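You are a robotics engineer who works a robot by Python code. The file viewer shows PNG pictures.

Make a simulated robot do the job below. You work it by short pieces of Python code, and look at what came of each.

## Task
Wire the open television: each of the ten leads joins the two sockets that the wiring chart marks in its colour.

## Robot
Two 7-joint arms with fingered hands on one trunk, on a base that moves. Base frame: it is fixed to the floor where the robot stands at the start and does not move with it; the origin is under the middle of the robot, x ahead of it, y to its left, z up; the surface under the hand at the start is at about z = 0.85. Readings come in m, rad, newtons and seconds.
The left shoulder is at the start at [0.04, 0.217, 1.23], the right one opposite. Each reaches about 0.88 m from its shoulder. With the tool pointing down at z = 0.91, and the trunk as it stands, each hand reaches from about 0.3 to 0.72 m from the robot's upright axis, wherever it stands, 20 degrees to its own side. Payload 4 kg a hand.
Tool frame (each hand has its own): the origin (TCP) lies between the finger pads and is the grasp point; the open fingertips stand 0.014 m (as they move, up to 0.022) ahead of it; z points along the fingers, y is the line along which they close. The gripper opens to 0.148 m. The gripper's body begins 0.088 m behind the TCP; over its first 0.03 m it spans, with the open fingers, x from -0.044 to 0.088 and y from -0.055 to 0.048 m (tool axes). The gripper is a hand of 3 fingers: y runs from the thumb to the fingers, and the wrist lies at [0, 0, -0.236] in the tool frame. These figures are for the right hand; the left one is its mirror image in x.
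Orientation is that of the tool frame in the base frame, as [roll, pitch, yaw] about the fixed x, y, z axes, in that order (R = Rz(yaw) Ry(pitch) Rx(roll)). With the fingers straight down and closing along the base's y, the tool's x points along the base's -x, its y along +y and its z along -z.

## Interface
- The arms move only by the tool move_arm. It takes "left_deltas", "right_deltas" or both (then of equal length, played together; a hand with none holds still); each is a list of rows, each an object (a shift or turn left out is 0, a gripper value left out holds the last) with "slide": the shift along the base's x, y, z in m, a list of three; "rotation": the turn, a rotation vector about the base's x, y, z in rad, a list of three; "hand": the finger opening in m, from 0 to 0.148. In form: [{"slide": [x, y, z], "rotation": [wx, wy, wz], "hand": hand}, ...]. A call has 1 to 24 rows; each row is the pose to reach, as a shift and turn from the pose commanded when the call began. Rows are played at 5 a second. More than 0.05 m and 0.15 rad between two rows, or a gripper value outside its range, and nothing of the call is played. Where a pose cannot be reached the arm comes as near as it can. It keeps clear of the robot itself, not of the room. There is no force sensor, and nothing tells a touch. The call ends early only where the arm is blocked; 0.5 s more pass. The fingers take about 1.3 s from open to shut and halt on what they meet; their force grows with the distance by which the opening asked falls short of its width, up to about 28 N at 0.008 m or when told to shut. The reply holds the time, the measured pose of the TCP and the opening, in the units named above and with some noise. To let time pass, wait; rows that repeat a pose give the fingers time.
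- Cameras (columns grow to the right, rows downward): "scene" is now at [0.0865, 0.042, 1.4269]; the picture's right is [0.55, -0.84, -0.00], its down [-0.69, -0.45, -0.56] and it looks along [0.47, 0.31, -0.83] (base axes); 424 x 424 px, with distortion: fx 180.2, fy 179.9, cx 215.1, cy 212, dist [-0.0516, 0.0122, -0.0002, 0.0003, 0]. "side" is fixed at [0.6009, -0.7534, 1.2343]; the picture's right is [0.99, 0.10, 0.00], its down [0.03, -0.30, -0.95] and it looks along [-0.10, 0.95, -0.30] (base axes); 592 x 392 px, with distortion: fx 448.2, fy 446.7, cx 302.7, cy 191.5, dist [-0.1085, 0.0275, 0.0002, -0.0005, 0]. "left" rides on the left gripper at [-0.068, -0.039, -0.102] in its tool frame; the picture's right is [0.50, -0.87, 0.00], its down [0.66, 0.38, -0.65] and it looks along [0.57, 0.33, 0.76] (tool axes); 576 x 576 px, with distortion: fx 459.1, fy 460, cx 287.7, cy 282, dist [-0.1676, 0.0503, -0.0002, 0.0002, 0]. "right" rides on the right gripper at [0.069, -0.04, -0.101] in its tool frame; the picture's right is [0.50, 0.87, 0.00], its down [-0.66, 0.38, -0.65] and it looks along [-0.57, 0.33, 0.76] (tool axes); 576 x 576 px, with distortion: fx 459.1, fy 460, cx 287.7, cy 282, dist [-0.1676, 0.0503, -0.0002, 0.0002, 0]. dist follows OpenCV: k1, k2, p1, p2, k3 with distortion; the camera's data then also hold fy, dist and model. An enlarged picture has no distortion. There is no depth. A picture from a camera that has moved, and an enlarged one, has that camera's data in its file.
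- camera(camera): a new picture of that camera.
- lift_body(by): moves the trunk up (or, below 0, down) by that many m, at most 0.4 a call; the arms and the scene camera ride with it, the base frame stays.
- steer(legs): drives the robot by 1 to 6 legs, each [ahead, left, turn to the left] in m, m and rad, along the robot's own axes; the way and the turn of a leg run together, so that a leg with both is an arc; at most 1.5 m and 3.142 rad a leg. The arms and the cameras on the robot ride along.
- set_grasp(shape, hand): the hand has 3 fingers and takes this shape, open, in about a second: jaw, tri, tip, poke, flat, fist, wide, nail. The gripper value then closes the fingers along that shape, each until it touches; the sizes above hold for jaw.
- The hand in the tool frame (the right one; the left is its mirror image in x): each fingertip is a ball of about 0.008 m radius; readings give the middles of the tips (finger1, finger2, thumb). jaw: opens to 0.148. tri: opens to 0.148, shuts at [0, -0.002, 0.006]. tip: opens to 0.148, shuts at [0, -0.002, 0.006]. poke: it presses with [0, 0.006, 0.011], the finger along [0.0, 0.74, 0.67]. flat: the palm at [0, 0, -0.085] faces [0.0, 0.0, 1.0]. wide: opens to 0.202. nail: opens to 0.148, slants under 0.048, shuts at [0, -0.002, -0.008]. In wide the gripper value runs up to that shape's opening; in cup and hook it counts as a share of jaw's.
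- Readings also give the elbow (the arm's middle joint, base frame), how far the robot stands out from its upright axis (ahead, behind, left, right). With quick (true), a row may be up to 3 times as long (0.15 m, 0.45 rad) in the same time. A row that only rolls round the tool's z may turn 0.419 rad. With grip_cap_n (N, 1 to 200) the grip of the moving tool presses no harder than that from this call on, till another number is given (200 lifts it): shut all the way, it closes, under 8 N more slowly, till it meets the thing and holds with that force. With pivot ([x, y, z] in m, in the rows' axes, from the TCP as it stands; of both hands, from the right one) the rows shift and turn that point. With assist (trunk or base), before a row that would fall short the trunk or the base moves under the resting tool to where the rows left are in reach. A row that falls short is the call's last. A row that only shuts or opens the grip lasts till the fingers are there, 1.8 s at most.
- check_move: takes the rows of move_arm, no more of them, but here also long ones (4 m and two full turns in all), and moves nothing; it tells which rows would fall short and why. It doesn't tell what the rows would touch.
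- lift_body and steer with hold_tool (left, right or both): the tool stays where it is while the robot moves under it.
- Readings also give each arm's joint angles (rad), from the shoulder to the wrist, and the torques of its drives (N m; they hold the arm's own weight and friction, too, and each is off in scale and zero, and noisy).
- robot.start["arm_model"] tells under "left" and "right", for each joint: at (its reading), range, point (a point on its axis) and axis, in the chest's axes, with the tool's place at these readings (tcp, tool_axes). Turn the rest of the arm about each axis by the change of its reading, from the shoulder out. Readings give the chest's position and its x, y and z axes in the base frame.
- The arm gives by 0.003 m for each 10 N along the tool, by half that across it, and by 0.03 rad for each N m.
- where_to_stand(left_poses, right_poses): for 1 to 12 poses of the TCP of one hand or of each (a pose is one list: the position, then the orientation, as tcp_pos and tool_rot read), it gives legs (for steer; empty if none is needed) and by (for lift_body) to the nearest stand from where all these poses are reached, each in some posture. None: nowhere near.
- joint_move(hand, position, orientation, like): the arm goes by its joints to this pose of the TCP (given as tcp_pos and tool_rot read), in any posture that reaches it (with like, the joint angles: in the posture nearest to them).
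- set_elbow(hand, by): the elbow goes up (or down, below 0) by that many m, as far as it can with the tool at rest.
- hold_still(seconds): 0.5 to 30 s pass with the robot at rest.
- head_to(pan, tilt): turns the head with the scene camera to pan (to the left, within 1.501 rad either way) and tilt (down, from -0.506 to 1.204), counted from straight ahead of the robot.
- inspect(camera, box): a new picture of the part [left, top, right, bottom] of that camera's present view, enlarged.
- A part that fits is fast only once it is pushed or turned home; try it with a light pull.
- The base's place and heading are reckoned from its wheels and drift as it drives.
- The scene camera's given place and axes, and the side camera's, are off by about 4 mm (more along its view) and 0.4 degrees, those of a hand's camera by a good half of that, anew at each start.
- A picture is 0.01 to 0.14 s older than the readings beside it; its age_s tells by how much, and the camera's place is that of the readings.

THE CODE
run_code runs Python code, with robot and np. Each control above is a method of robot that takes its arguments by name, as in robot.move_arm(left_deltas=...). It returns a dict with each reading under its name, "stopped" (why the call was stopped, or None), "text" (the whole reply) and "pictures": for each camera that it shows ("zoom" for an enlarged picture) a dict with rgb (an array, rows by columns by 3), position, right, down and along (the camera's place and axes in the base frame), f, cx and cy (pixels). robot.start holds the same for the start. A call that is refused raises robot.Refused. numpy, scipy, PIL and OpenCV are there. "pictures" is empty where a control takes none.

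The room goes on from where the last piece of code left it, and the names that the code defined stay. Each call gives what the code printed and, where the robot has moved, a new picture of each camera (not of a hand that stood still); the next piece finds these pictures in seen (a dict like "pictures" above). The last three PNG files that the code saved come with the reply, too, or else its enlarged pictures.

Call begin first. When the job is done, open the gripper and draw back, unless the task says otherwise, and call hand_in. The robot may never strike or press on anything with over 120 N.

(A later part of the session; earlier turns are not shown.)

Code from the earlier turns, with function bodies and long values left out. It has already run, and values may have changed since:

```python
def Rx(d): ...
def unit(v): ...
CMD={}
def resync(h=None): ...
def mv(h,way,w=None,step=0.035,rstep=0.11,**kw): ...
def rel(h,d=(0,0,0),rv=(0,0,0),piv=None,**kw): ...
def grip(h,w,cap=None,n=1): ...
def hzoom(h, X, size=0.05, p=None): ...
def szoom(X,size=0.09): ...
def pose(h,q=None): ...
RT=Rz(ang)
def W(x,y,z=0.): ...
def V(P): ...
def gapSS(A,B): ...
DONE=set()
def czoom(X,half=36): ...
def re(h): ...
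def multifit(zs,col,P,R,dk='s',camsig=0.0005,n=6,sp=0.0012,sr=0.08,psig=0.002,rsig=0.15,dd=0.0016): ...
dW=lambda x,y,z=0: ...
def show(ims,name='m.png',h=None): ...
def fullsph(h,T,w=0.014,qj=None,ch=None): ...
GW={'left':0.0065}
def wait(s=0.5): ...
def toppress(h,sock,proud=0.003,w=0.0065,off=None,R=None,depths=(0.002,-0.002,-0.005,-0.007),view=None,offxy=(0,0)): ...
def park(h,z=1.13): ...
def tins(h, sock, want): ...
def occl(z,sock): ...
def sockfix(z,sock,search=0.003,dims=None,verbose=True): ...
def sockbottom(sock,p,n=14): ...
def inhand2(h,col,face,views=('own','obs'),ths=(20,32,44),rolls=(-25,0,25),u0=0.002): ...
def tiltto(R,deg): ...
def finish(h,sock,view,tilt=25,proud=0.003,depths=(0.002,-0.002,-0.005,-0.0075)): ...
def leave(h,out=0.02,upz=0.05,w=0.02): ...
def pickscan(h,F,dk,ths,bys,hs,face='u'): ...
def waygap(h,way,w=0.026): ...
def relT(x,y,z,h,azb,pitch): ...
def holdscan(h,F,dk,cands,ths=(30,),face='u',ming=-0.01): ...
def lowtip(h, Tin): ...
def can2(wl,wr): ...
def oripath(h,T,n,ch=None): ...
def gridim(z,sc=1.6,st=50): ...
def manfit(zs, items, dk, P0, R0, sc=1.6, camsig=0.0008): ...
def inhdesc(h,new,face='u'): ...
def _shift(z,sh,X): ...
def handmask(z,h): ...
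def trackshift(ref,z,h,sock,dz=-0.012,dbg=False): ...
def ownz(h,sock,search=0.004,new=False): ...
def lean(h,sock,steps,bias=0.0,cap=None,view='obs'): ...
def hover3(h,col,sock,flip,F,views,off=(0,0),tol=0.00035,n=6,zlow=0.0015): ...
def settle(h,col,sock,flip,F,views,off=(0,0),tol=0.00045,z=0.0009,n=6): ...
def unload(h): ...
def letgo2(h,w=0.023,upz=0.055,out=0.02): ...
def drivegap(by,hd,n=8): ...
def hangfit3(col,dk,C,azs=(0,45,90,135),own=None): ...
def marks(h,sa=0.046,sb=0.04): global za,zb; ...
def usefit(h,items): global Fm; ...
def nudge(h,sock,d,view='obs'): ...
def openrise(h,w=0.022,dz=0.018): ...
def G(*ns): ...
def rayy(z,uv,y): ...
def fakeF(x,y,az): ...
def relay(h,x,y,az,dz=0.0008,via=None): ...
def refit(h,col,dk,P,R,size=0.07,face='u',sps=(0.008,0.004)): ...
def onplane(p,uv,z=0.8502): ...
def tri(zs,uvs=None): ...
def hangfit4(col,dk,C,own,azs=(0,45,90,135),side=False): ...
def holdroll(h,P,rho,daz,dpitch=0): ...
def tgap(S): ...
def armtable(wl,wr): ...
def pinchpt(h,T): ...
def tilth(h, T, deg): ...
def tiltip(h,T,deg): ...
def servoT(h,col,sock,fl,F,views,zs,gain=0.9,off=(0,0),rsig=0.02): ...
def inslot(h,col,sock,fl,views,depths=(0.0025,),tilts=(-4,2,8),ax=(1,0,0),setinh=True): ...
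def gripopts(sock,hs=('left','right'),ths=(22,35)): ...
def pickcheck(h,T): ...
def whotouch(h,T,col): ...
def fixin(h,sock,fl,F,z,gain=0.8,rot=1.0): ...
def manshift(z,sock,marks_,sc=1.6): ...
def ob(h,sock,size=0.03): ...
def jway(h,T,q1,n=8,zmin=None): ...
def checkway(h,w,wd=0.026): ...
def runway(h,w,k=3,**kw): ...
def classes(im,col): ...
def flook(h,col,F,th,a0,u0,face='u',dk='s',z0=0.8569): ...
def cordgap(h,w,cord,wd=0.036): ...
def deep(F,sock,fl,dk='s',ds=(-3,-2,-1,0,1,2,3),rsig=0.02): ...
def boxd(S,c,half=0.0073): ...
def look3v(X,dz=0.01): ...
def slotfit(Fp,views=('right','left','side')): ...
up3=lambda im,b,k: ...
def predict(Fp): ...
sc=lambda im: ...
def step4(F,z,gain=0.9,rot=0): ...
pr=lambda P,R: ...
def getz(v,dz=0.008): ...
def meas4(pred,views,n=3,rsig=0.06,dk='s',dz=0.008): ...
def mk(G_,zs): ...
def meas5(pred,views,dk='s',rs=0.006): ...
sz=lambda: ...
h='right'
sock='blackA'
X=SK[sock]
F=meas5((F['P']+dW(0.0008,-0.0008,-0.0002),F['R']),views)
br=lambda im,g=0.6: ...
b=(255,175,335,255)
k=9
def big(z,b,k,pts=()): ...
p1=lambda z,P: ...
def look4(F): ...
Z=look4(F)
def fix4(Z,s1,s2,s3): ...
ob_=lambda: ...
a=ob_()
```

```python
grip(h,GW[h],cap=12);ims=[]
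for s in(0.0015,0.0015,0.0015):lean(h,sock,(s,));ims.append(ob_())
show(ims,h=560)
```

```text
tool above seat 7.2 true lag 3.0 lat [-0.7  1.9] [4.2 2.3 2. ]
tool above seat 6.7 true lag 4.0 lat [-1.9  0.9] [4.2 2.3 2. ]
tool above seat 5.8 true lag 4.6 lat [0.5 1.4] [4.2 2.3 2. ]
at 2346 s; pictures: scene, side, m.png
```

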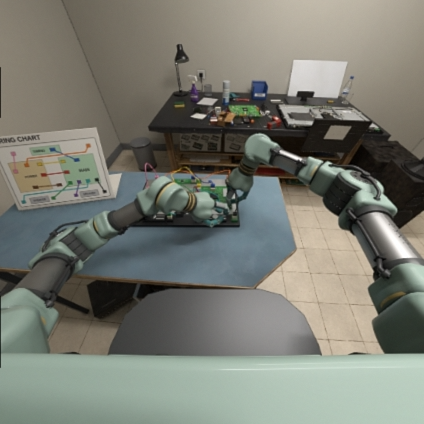

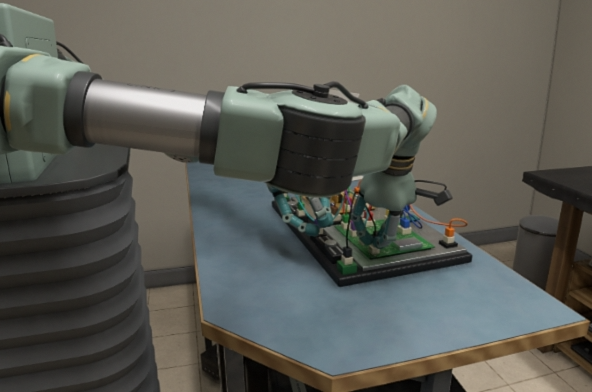

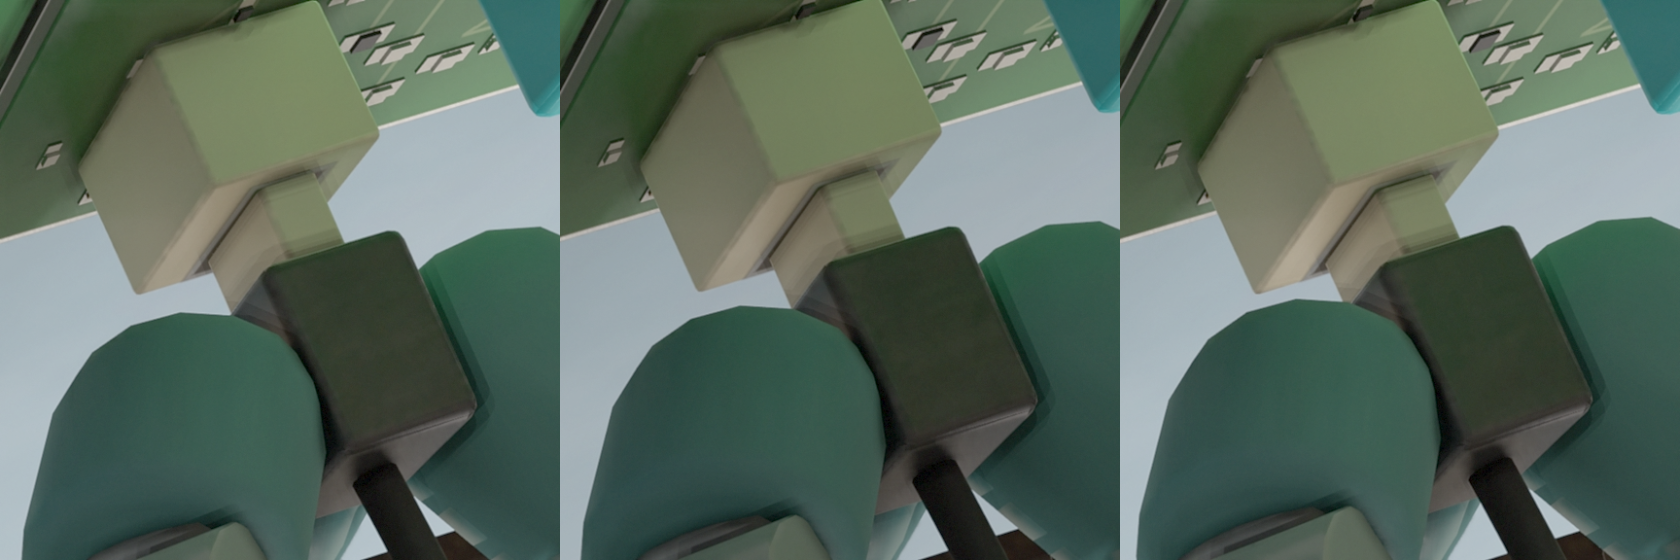

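```python
ims=[];nudge(h,sock,(0.0002,0.0008,-0.0006));ims.append(ob_())
for s in(0.001,0.001):lean(h,sock,(s,));ims.append(ob_())
show(ims,h=560)
```

```text
tool above seat 5.7 true lag 5.1 lat [0.7 0.6]
right at [ 0.6576 -0.0119  0.9153] err mm [0.4 0.9 6.1] deg [ 0.2 -0.1 -0.1] w 0.0114
tool above seat 3.7 true lag 4.1 lat [-1.2 -0. ] [4.2 2.3 2. ]
tool above seat 3.4 true lag 4.8 lat [-1.3 -0.1] [4.2 2.3 2. ]
at 2348 s; pictures: scene, side, m.png
```

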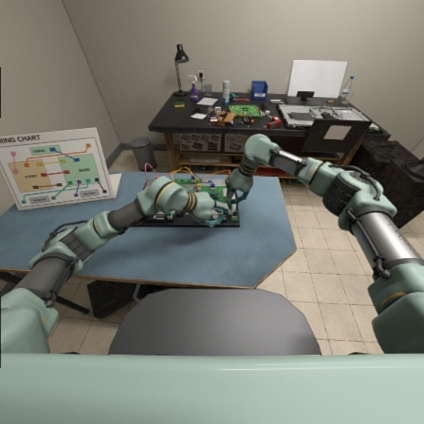

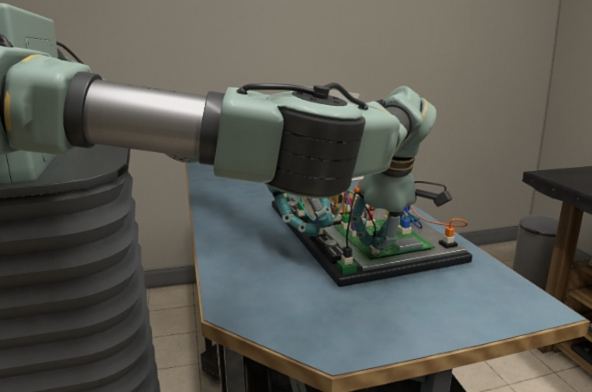

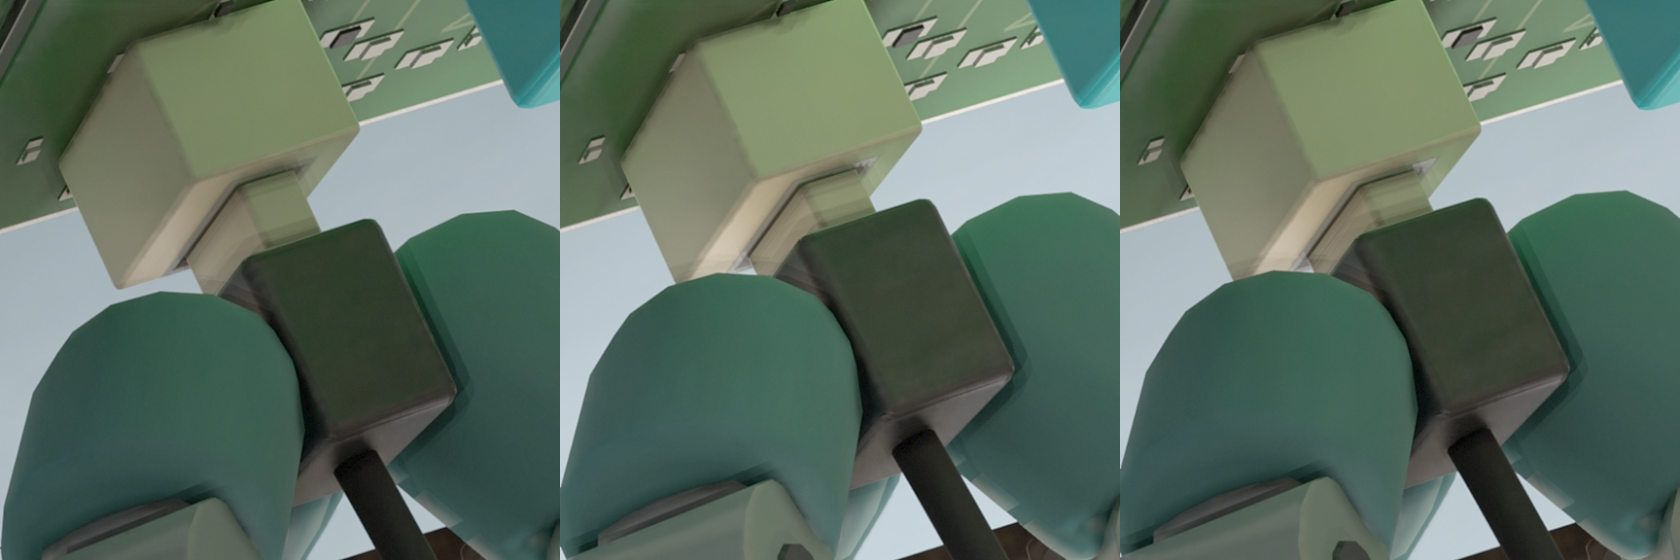

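```python
ims=[];nudge(h,sock,(-0.0005,0,-0.0015));ims.append(ob_())
for s in(0.0018,0.0018):lean(h,sock,(s,));ims.append(ob_())
show(ims,h=560)
```

```text
tool above seat 2.7 true lag 5.6 lat [ 1.7 -0.3]
tool above seat -0.1 true lag 4.6 lat [-0.5  0.7] [4.2 2.3 2. ]
right at [ 0.6567 -0.0118  0.9093] err mm [-0.1  1.2  6.2] deg [ 0.3 -0.2 -0.1] w 0.0114
tool above seat -0.4 true lag 6.1 lat [0.5 1.1] [4.2 2.3 2. ]
at 2351 s; pictures: scene, right, side, m.png
```

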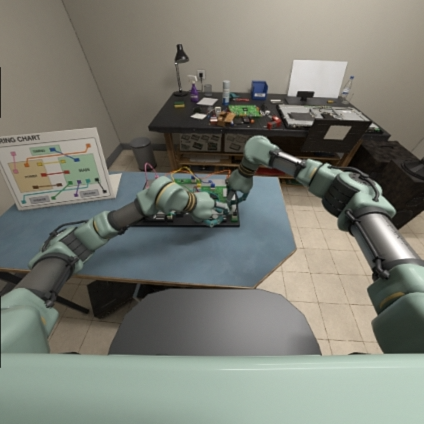

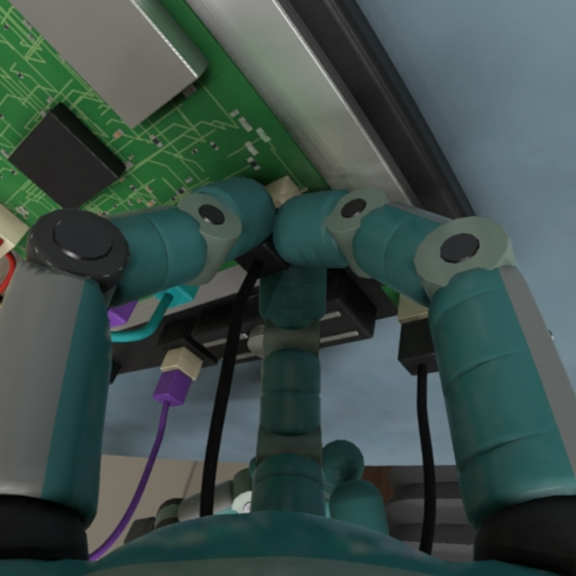

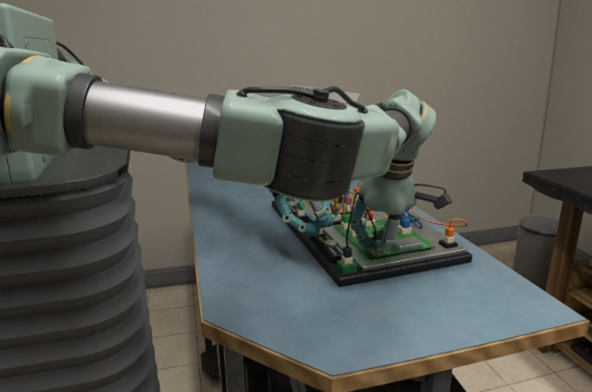

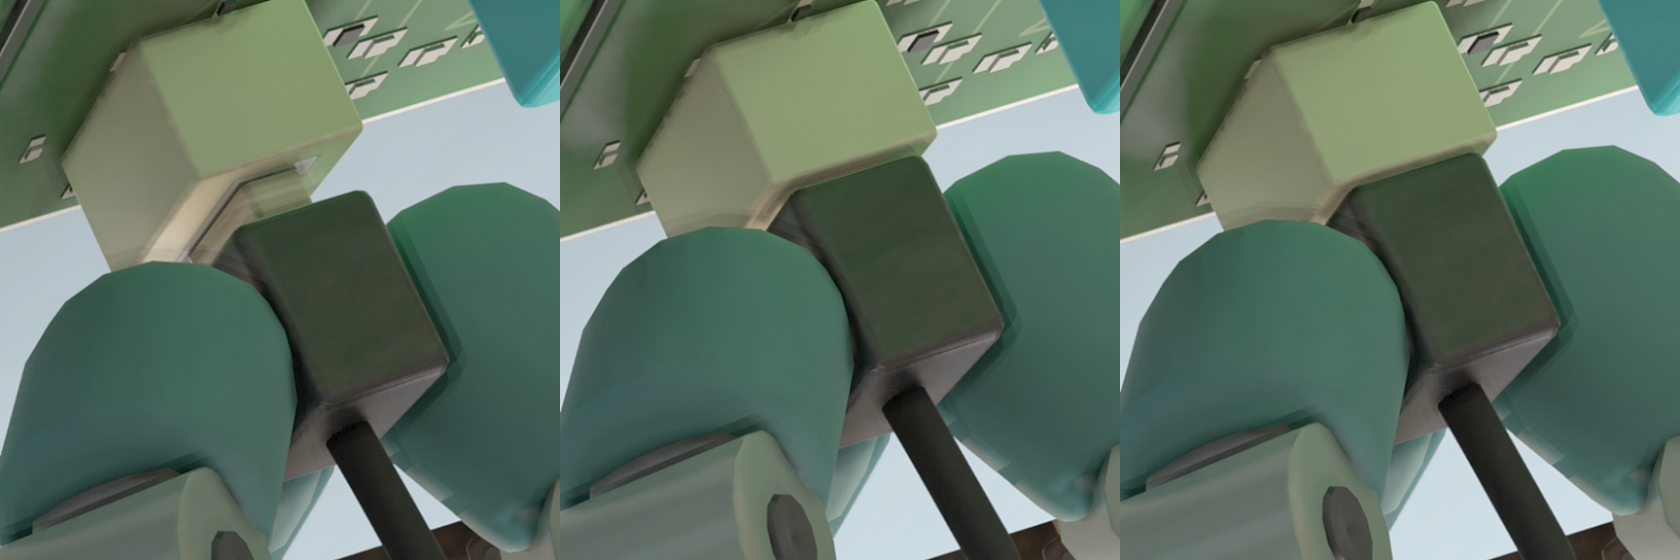

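```python
openrise(h,w=0.023,dz=0.022);resync(h);a=ob_();s0=sz();R14=tiltto(CMD[h][1],14);g=gapSS(fullsph(h,(CMD[h][0],R14),0.02),fullsph('left',CMD['left']));print(g)
if g>0.015:
    r=toppress(h,'blackA',proud=0.001,R=R14,view=None,depths=(0.002,-0.002,-0.004,-0.006));a1=ob_()
    unload(h);grip(h,0.024,cap=6);wait(1.0);rel(h,(0,0,0.012),step=0.005,verbose=False);wait(0.4);show([a,a1,ob_(),sz()],h=480)
```

```text
left over lag [ 1.1 -0.4  0.4]
0.036919480918395906
tilt 14 off -1.9
cmd 2.0 at 3.5 lat [-1.4  2.6]
cmd -2.0 at -0.5 lat [0.6 2.2]
cmd -4.0 at -2.1 lat [-1.5  2.2]
cmd -6.0 at -2.3 lat [-1.3  0.5]
at 2375 s; pictures: scene, right, side, m.png
```

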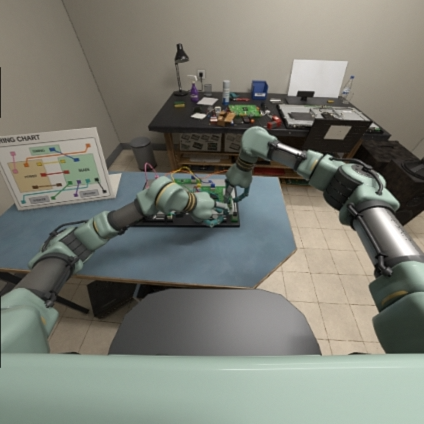

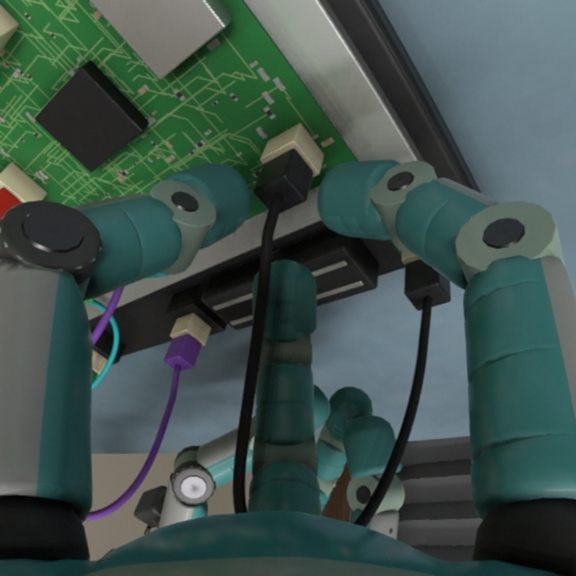

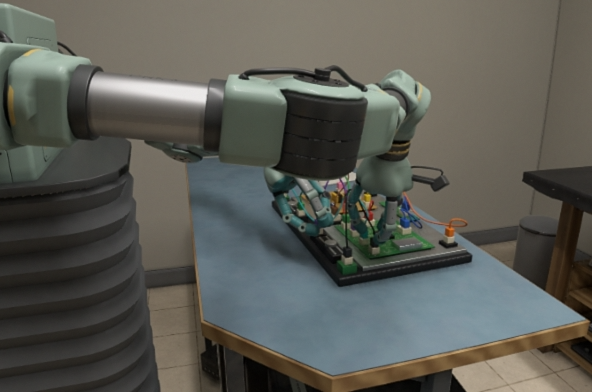

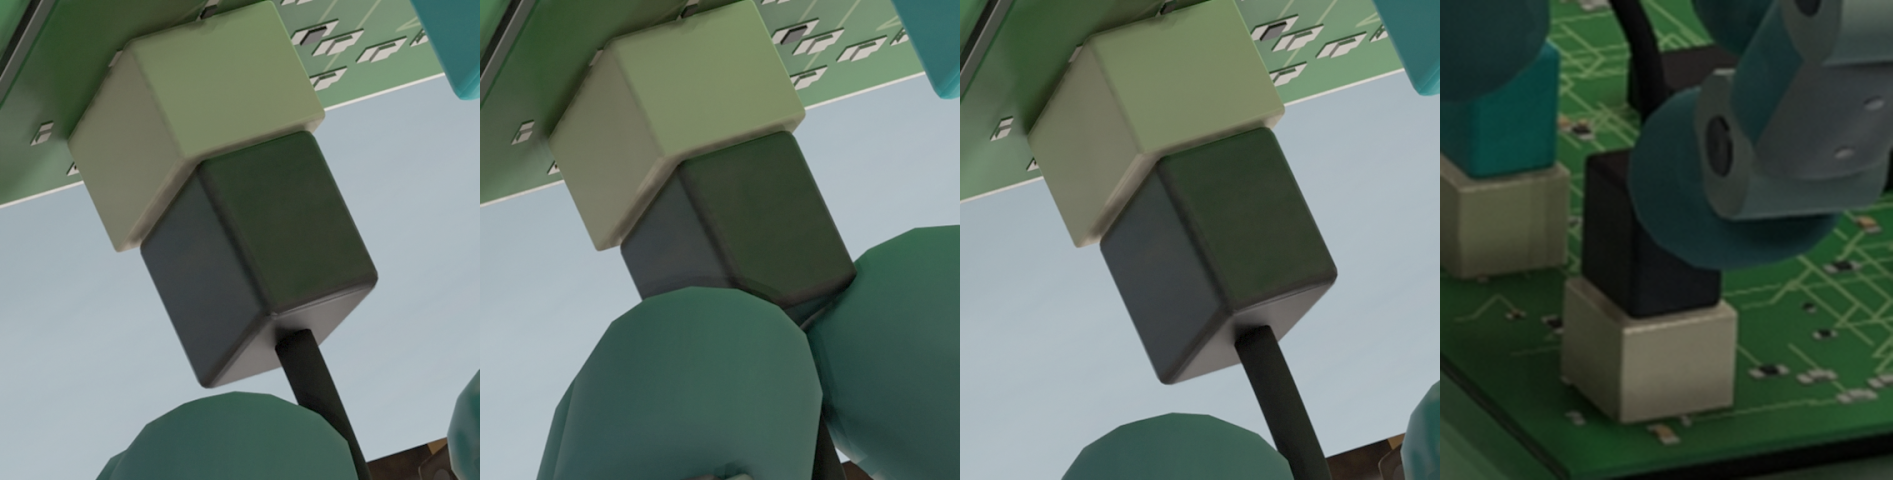

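```python
resync(h);a=ob_();r=toppress(h,'blackA',proud=0.001,R=CMD[h][1],view=None,depths=(0.001,-0.004,-0.007,-0.0088));a1=ob_()
unload(h);grip(h,0.026,cap=6);wait(1.0);rel(h,(0,0,0.014),step=0.005,verbose=False);wait(0.4);show([a,a1,ob_(),sz()],h=480)
```

```text
tilt 14 off -1.9
cmd 1.0 at 3.5 lat [ 1.4 -0.5]
cmd -4.0 at -0.2 lat [ 1.  -0.4]
right at [ 0.656  -0.0108  0.9239] err mm [0.3 0.2 6.3] deg [ 0.3  0.1 -0.2] w 0.0043
cmd -7.0 at -0.7 lat [ 0.9 -0.4]
right at [ 0.6552 -0.0103  0.9235] err mm [-0.5  0.7  7.7] deg [ 0.3  0.2 -0.1] w 0.0046
cmd -8.8 at -1.2 lat [0.1 0.4]
at 2392 s; pictures: scene, right, side, m.png
```

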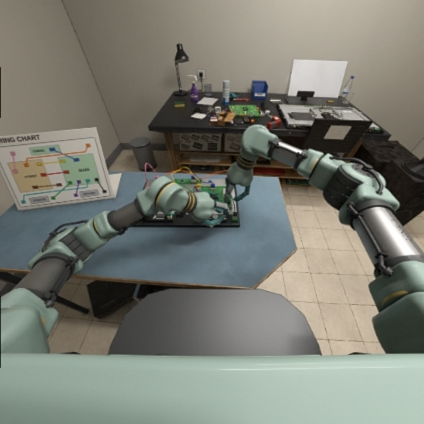

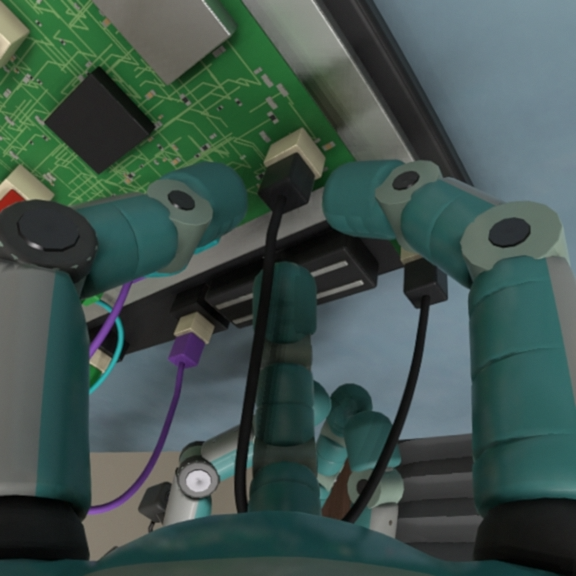

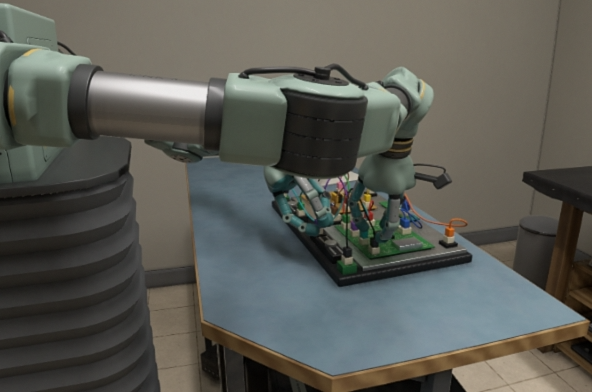

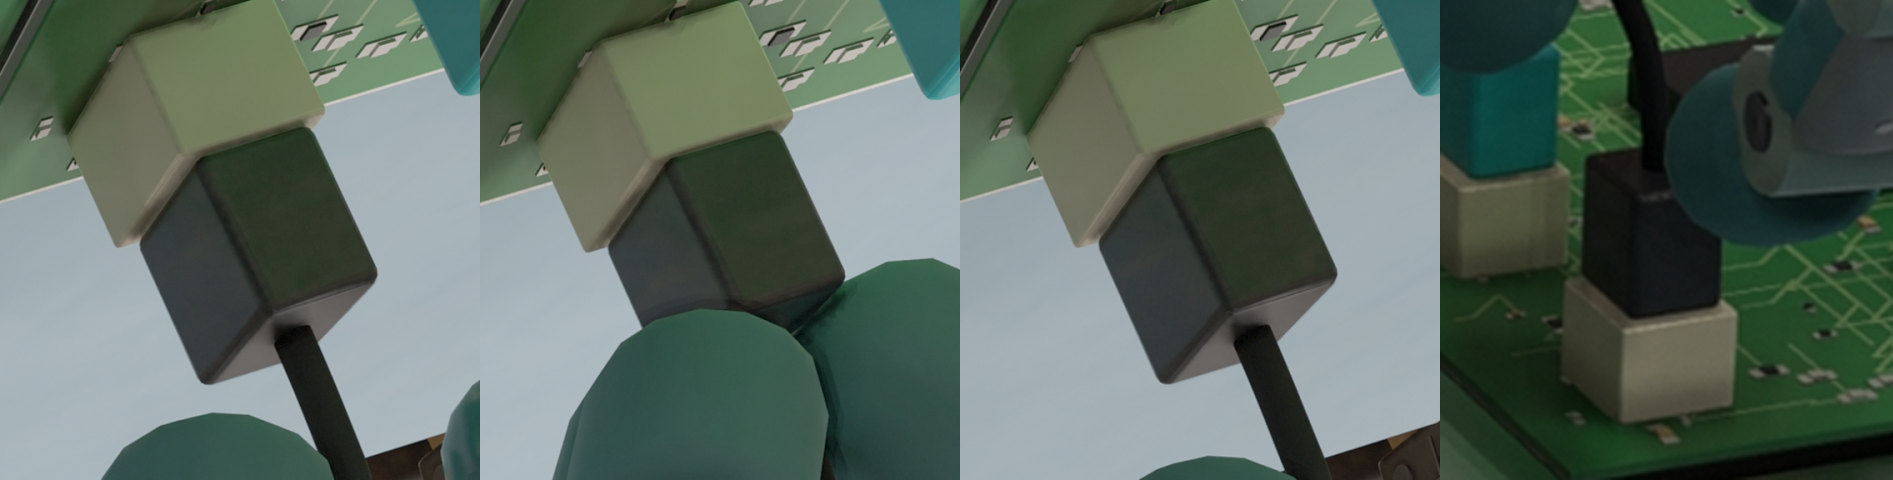

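```python
DONE.add('blackA');resync();P0,R0=CMD['right']
mv('right',[(P0+dW(0.003,0,0.02),R0),(P0+dW(0.008,0,0.045),R0)],step=0.008,verbose=False);wait(0.3);a=czoom(X+[0,0,0.06],50)['rgb'];a2=szoom(X+[0,0,0.05],0.16)['rgb']
show([a,a2],h=550)
```

```text
at 2395 s; pictures: scene, right, side, m.png
```

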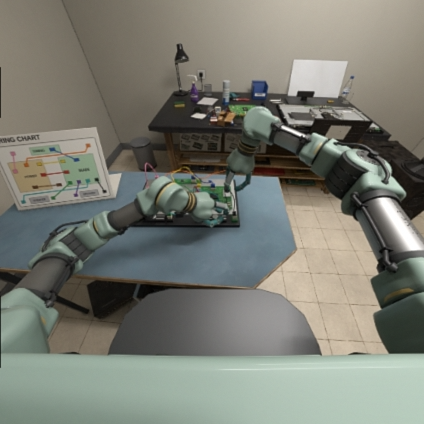

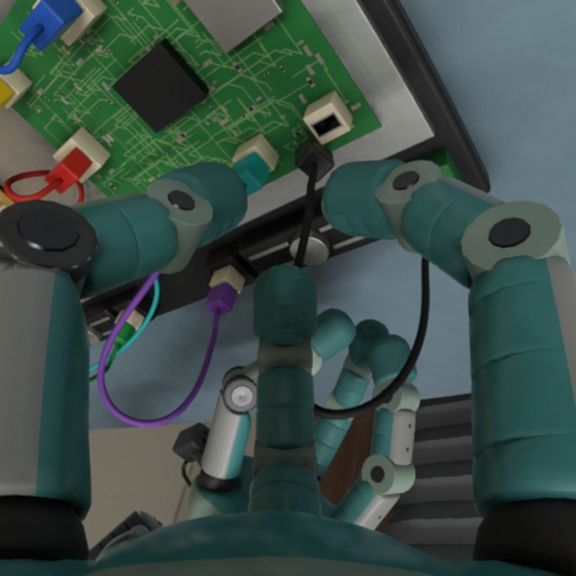

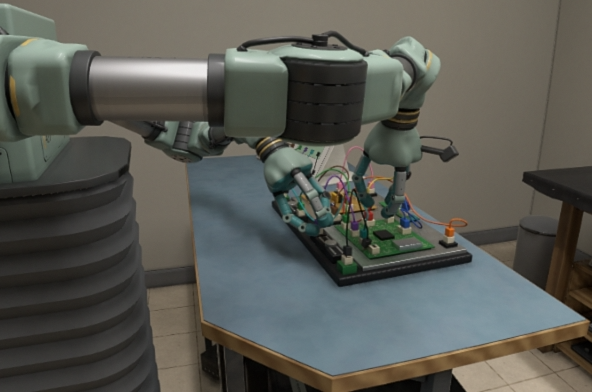

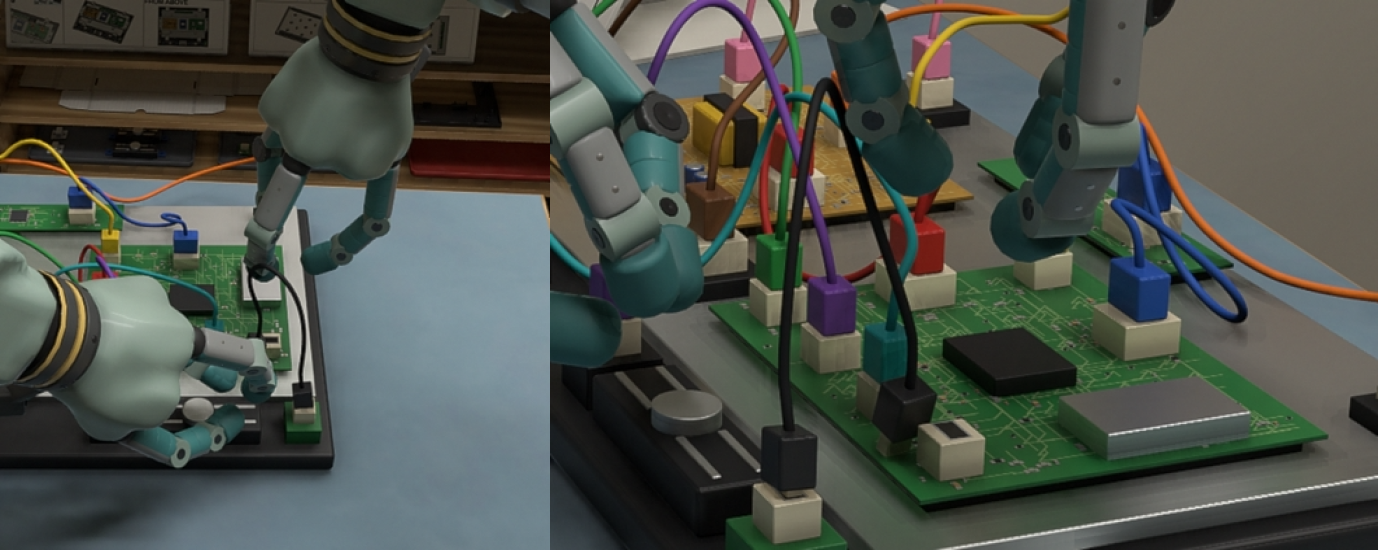

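```python
DONE.discard('blackA');P0,R0=CMD['right']
mv('right',[(P0+dW(0.012,-0.003,0.004),R0),(P0+dW(0.03,-0.015,0.03),R0)],step=0.006,verbose=False);wait(1.0)
show([szoom(W(0.56,-0.285,0.93),0.10)['rgb'],br(hzoom('left',X+dW(-0.015,0,0.005),0.08)['rgb']),hzoom('right',X+dW(-0.015,0,0.005),0.08)['rgb']],h=560)
```

```text
at 2398 s; pictures: scene, right, side, m.png
```

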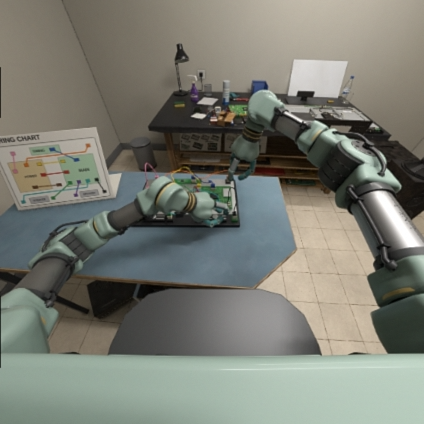

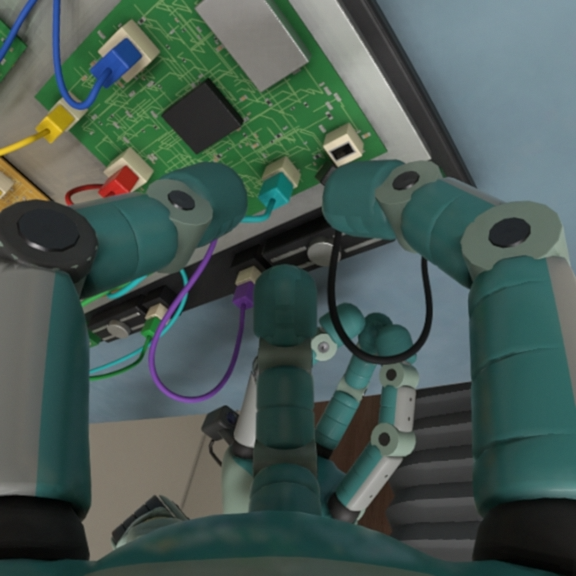

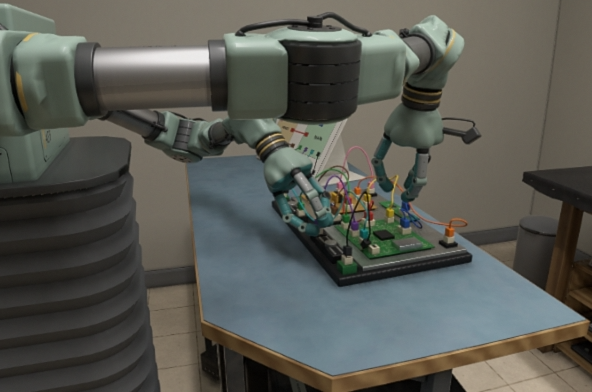

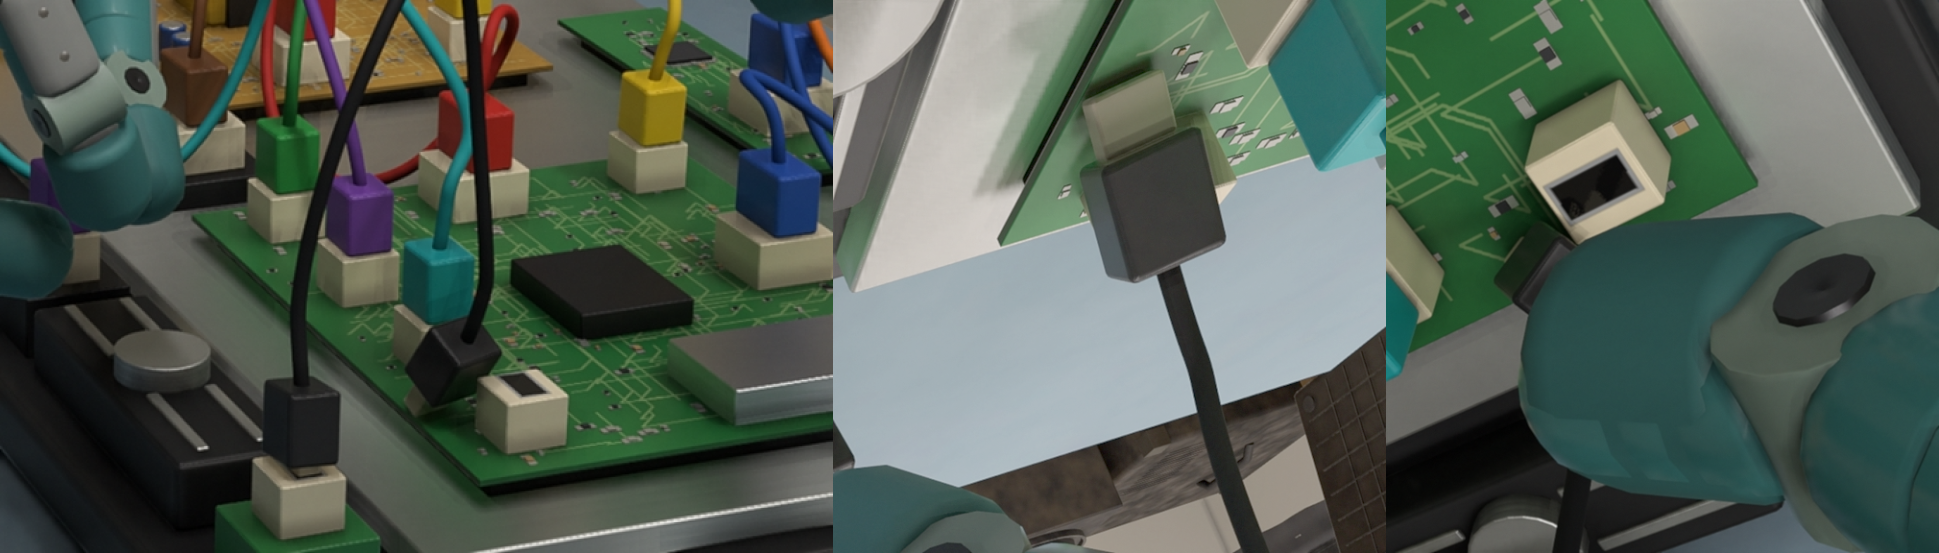

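```python
g=X+dW(-0.012,0.018,0);zs=[sockfix(szoom(g,0.03),'blackA',0.003),hzoom('left',g,0.05),czoom(g,16)]
zs[1]['cx']+=0.0001*zs[1]['f']/0.19;zs[1]['cy']+=0.0003*zs[1]['f']/0.19
show([br(z['rgb']) for z in zs],h=600)
```

```text
at 2398 s; pictures: m.png
```

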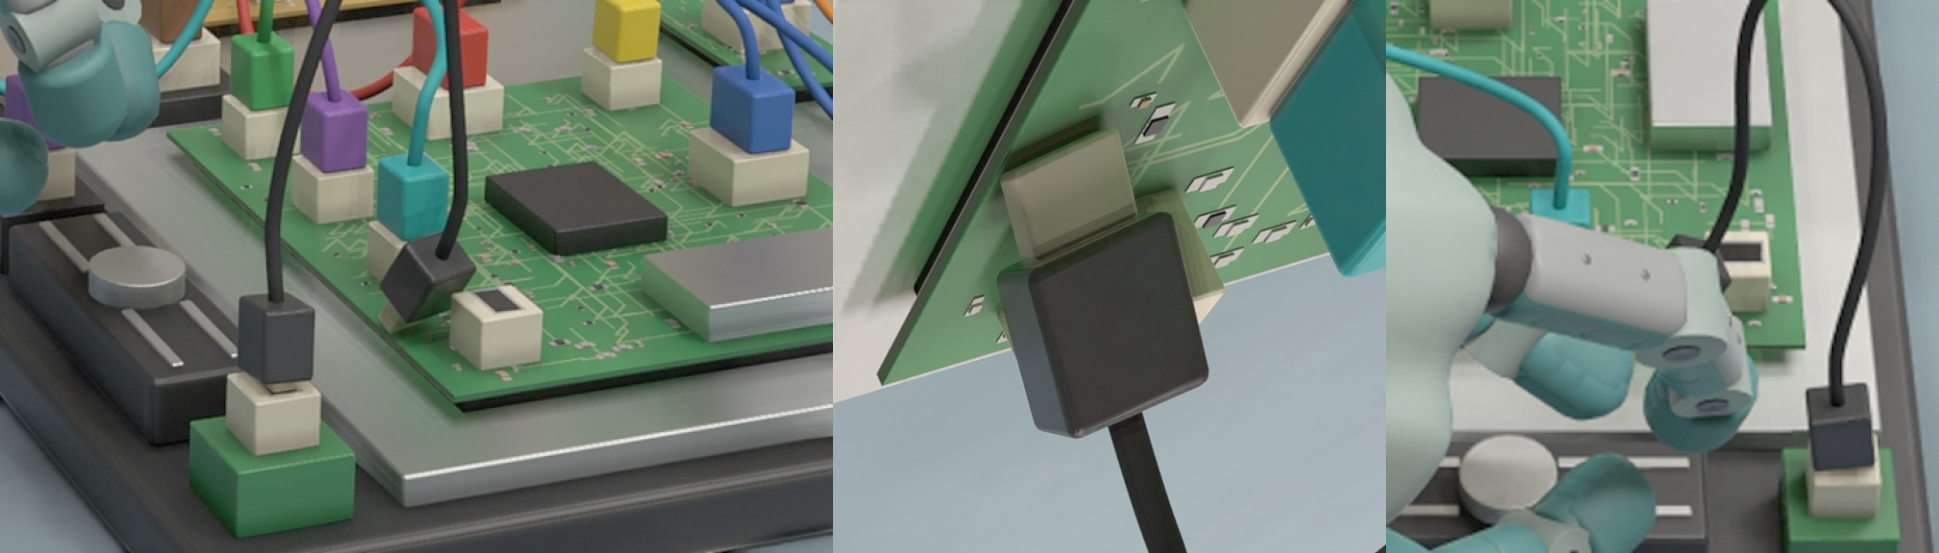

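```python
ks=zs[0]['rgb'].shape[0]/553;kl=576/553
A_,e1=tri([(zs[0],(396*ks,325*ks)),(zs[1],(227*kl,160*kl))]);B_,e2=tri([(zs[0],(447*ks,255*ks)),(zs[1],(287*kl,400*kl))]);print(V(A_),V(B_),np.linalg.norm(A_-B_),e1,e2)
a_=unit(A_-B_);u_=unit(np.cross(a_,unit(zs[1]['position']-A_)));R_=np.stack([a_,u_,np.cross(a_,u_)],1)
c=[multifit(zs[:2],'black',A_-0.008*a_,R_@Rx(d),'s',n=3,psig=0.003,rsig=0.2,camsig=0.0006) for d in(-20,0,20)];Fl=max(c,key=lambda f:f['inl']);print([f['inl'] for f in c],V(Fl['P']),(RT.T@Fl['R']).round(2))
show([br(i) for i in Fl['ims']],h=550)
```

```text
[ 0.5769 -0.2596  0.8854] [ 0.5817 -0.2714  0.9053] 0.0236136816275774 [np.float64(0.0004644665911011112), np.float64(0.00046446659110092225)] [np.float64(0.0010985506424884815), np.float64(0.0010985506424884394)]
[109, 150, 148] [ 0.5785 -0.2628  0.8923] [[-0.15  0.96  0.24]
 [ 0.49  0.28 -0.82]
 [-0.86 -0.01 -0.52]]
at 2398 s; pictures: m.png
```

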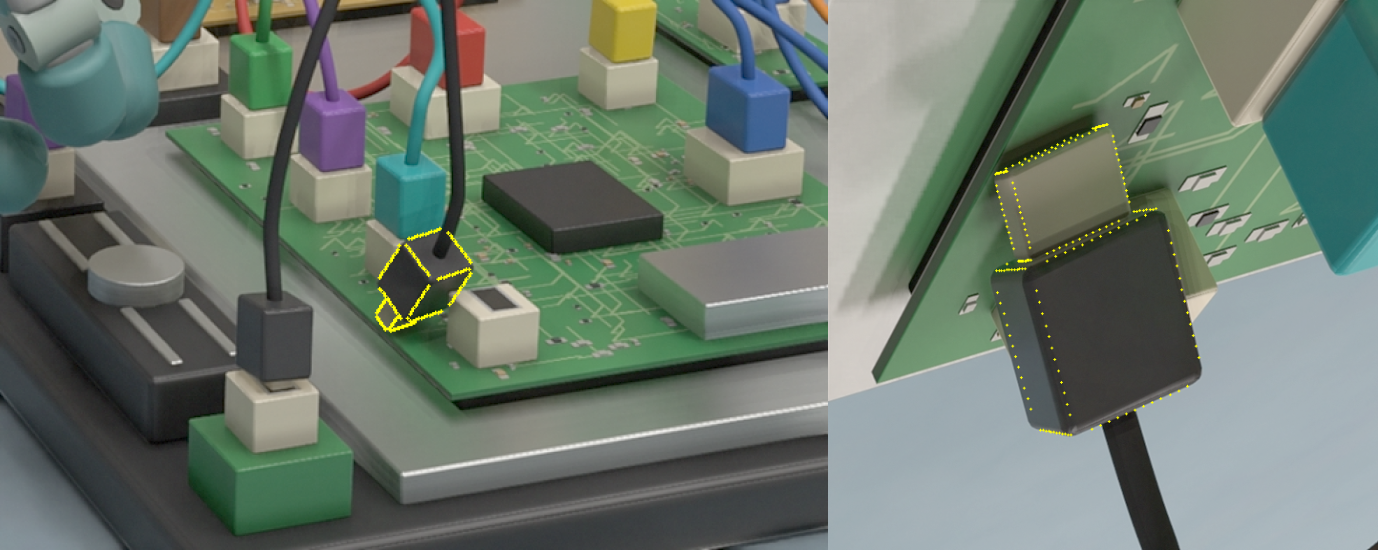

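```python
import types
names=[k for k,v in globals().items() if isinstance(v,types.FunctionType) and not k.startswith('_')]
print(len(names)); print(' '.join(names))
r=robot.hold_still(seconds=0.5)
print(r['text'][:2500])
```

```text
287
camR K_ D_ ray onz proj tri sc upd e2R R2e rv2R R2rv Rz Ry Rx unit pose mkrows todelta go chk cam zoom save view fk_chest chest fk joints ik gopath rect tvax least_squares slotsize slot_match corr ba zoomat toolgrid lookpose okmove orth boxes pin raybox edgepts epos classes prep regscore coarse refine draw flatR hc desc resync run mv to rel grip tips wait can toolfromcam hcam hzoom Trel Tapp Tinv graspT fitplug show G allik showsols jmove pnp_slots szoom flatprior basepose tow W V drive register findhang hangR saz fithang hdesc airT viewpose hangprior airservo toolR blobs locate pr qcost bestq plan goto br flipto track servo handsph sph armsph gapSS seggap boxgap tvgap chartgap tablegap obspose chestat sockT toolfor reach edir exitpt cordneed findobs can2 lerpT rows2 audit2 mv2 ob up hfix zfix multifit measure align turn hover push release seat flatten flatF pickflat holdR findhanging airG faceaz airtake shut czoom lookat re two letgo fitany masks src manual headings oripath plan2 elbow raise_elbow upright dW look3 bx_ stand stands hangfit takeopts jlegs wristsph cat fullsph plugsph rolledT stepto flatT flatservo held pinch polysph donesph raygap obs2 vismap shoulder holder audit3 reg2 inhand push2 boxS realsph trace sockedges sockscore sockfix drawsock meas2 occl align2 seat2 toppress pressat parkT park pregrasp pickT hangfit2 take tins hover2 sockbottom inhand2 tiltto finish leave pickscan waygap relT holdscan lowtip gridim manfit inhdesc handmask trackshift ownz lean hover3 settle unload letgo2 drivegap hangfit3 marks usefit nudge openrise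 rayy fakeF relay refit onplane hangfit4 holdroll tgap armtable pinchpt tilth tiltip servoT inslot gripopts pickcheck whotouch fixin manshift jway checkway runway flook cordgap sz deep boxd look3v slotfit up3 mk meas4 predict step4 meas5 ob_ getz big p1 look4 fix4
clock: 2398.4
left_tcp_pos: [0.5624, -0.0057, 0.9437]
left_tool_rot: [-3.136, -0.793, -0.618]
left_width: 0.0119
left_shape: jaw
left_fingertips: [[-0.012, 0.0071, 0.0063], [0.0121, 0.0069, 0.0067], [-0.0002, -0.0141, 0.0054]]
left_joint angles: [0.946, 0.501, -1.065, 1.967, -2.552, 1.333, 1.379]
left_joint torques: [15.84, 1.33, 6.61, 2.24, -0.18, -0.43, 0.02]
left_elbow: [0.2127, 0.2588, 1.0306]
right_tcp_pos: [0.7018, 0.0041, 1.0121]
right_tool_rot: [-3.039, 0.22, -0.689]
right_width: 0.0262
right_shape: jaw
right_fingertips: [[0.0184, 0.0111, 0.0065], [-0.0174, 0.0114, 0.0063], [0.0003, -0.0214, 0.006]]
right_joint angles: [1.56, 0.241, -1.415, 0.897, 2.243, -1.854, -2.318]
right_joint torques: [18.94, 0.14, 3.53, -0.36, 0.44, 0.19, -0.45]
right_elbow: [0.5675, -0.2853, 1.2163]
trunk travel left (down, up): [-0.386, 0.12]
robot x, y, heading: [0.0859, -0.2111, 0.457]
stands out: [0.737, 0.276, 0.443, 0.348]
chest position: [0.0926, -0.2082, 1.2149]
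chest axes: [[0.9003, 0.4352, -0.0052], [-0.4352, 0.9003, -0.0002], [0.0046, 0.0025, 1.0]]
head pan, tilt: [0.002, 0.85]
at 2398 s; pictures: scene, side
```

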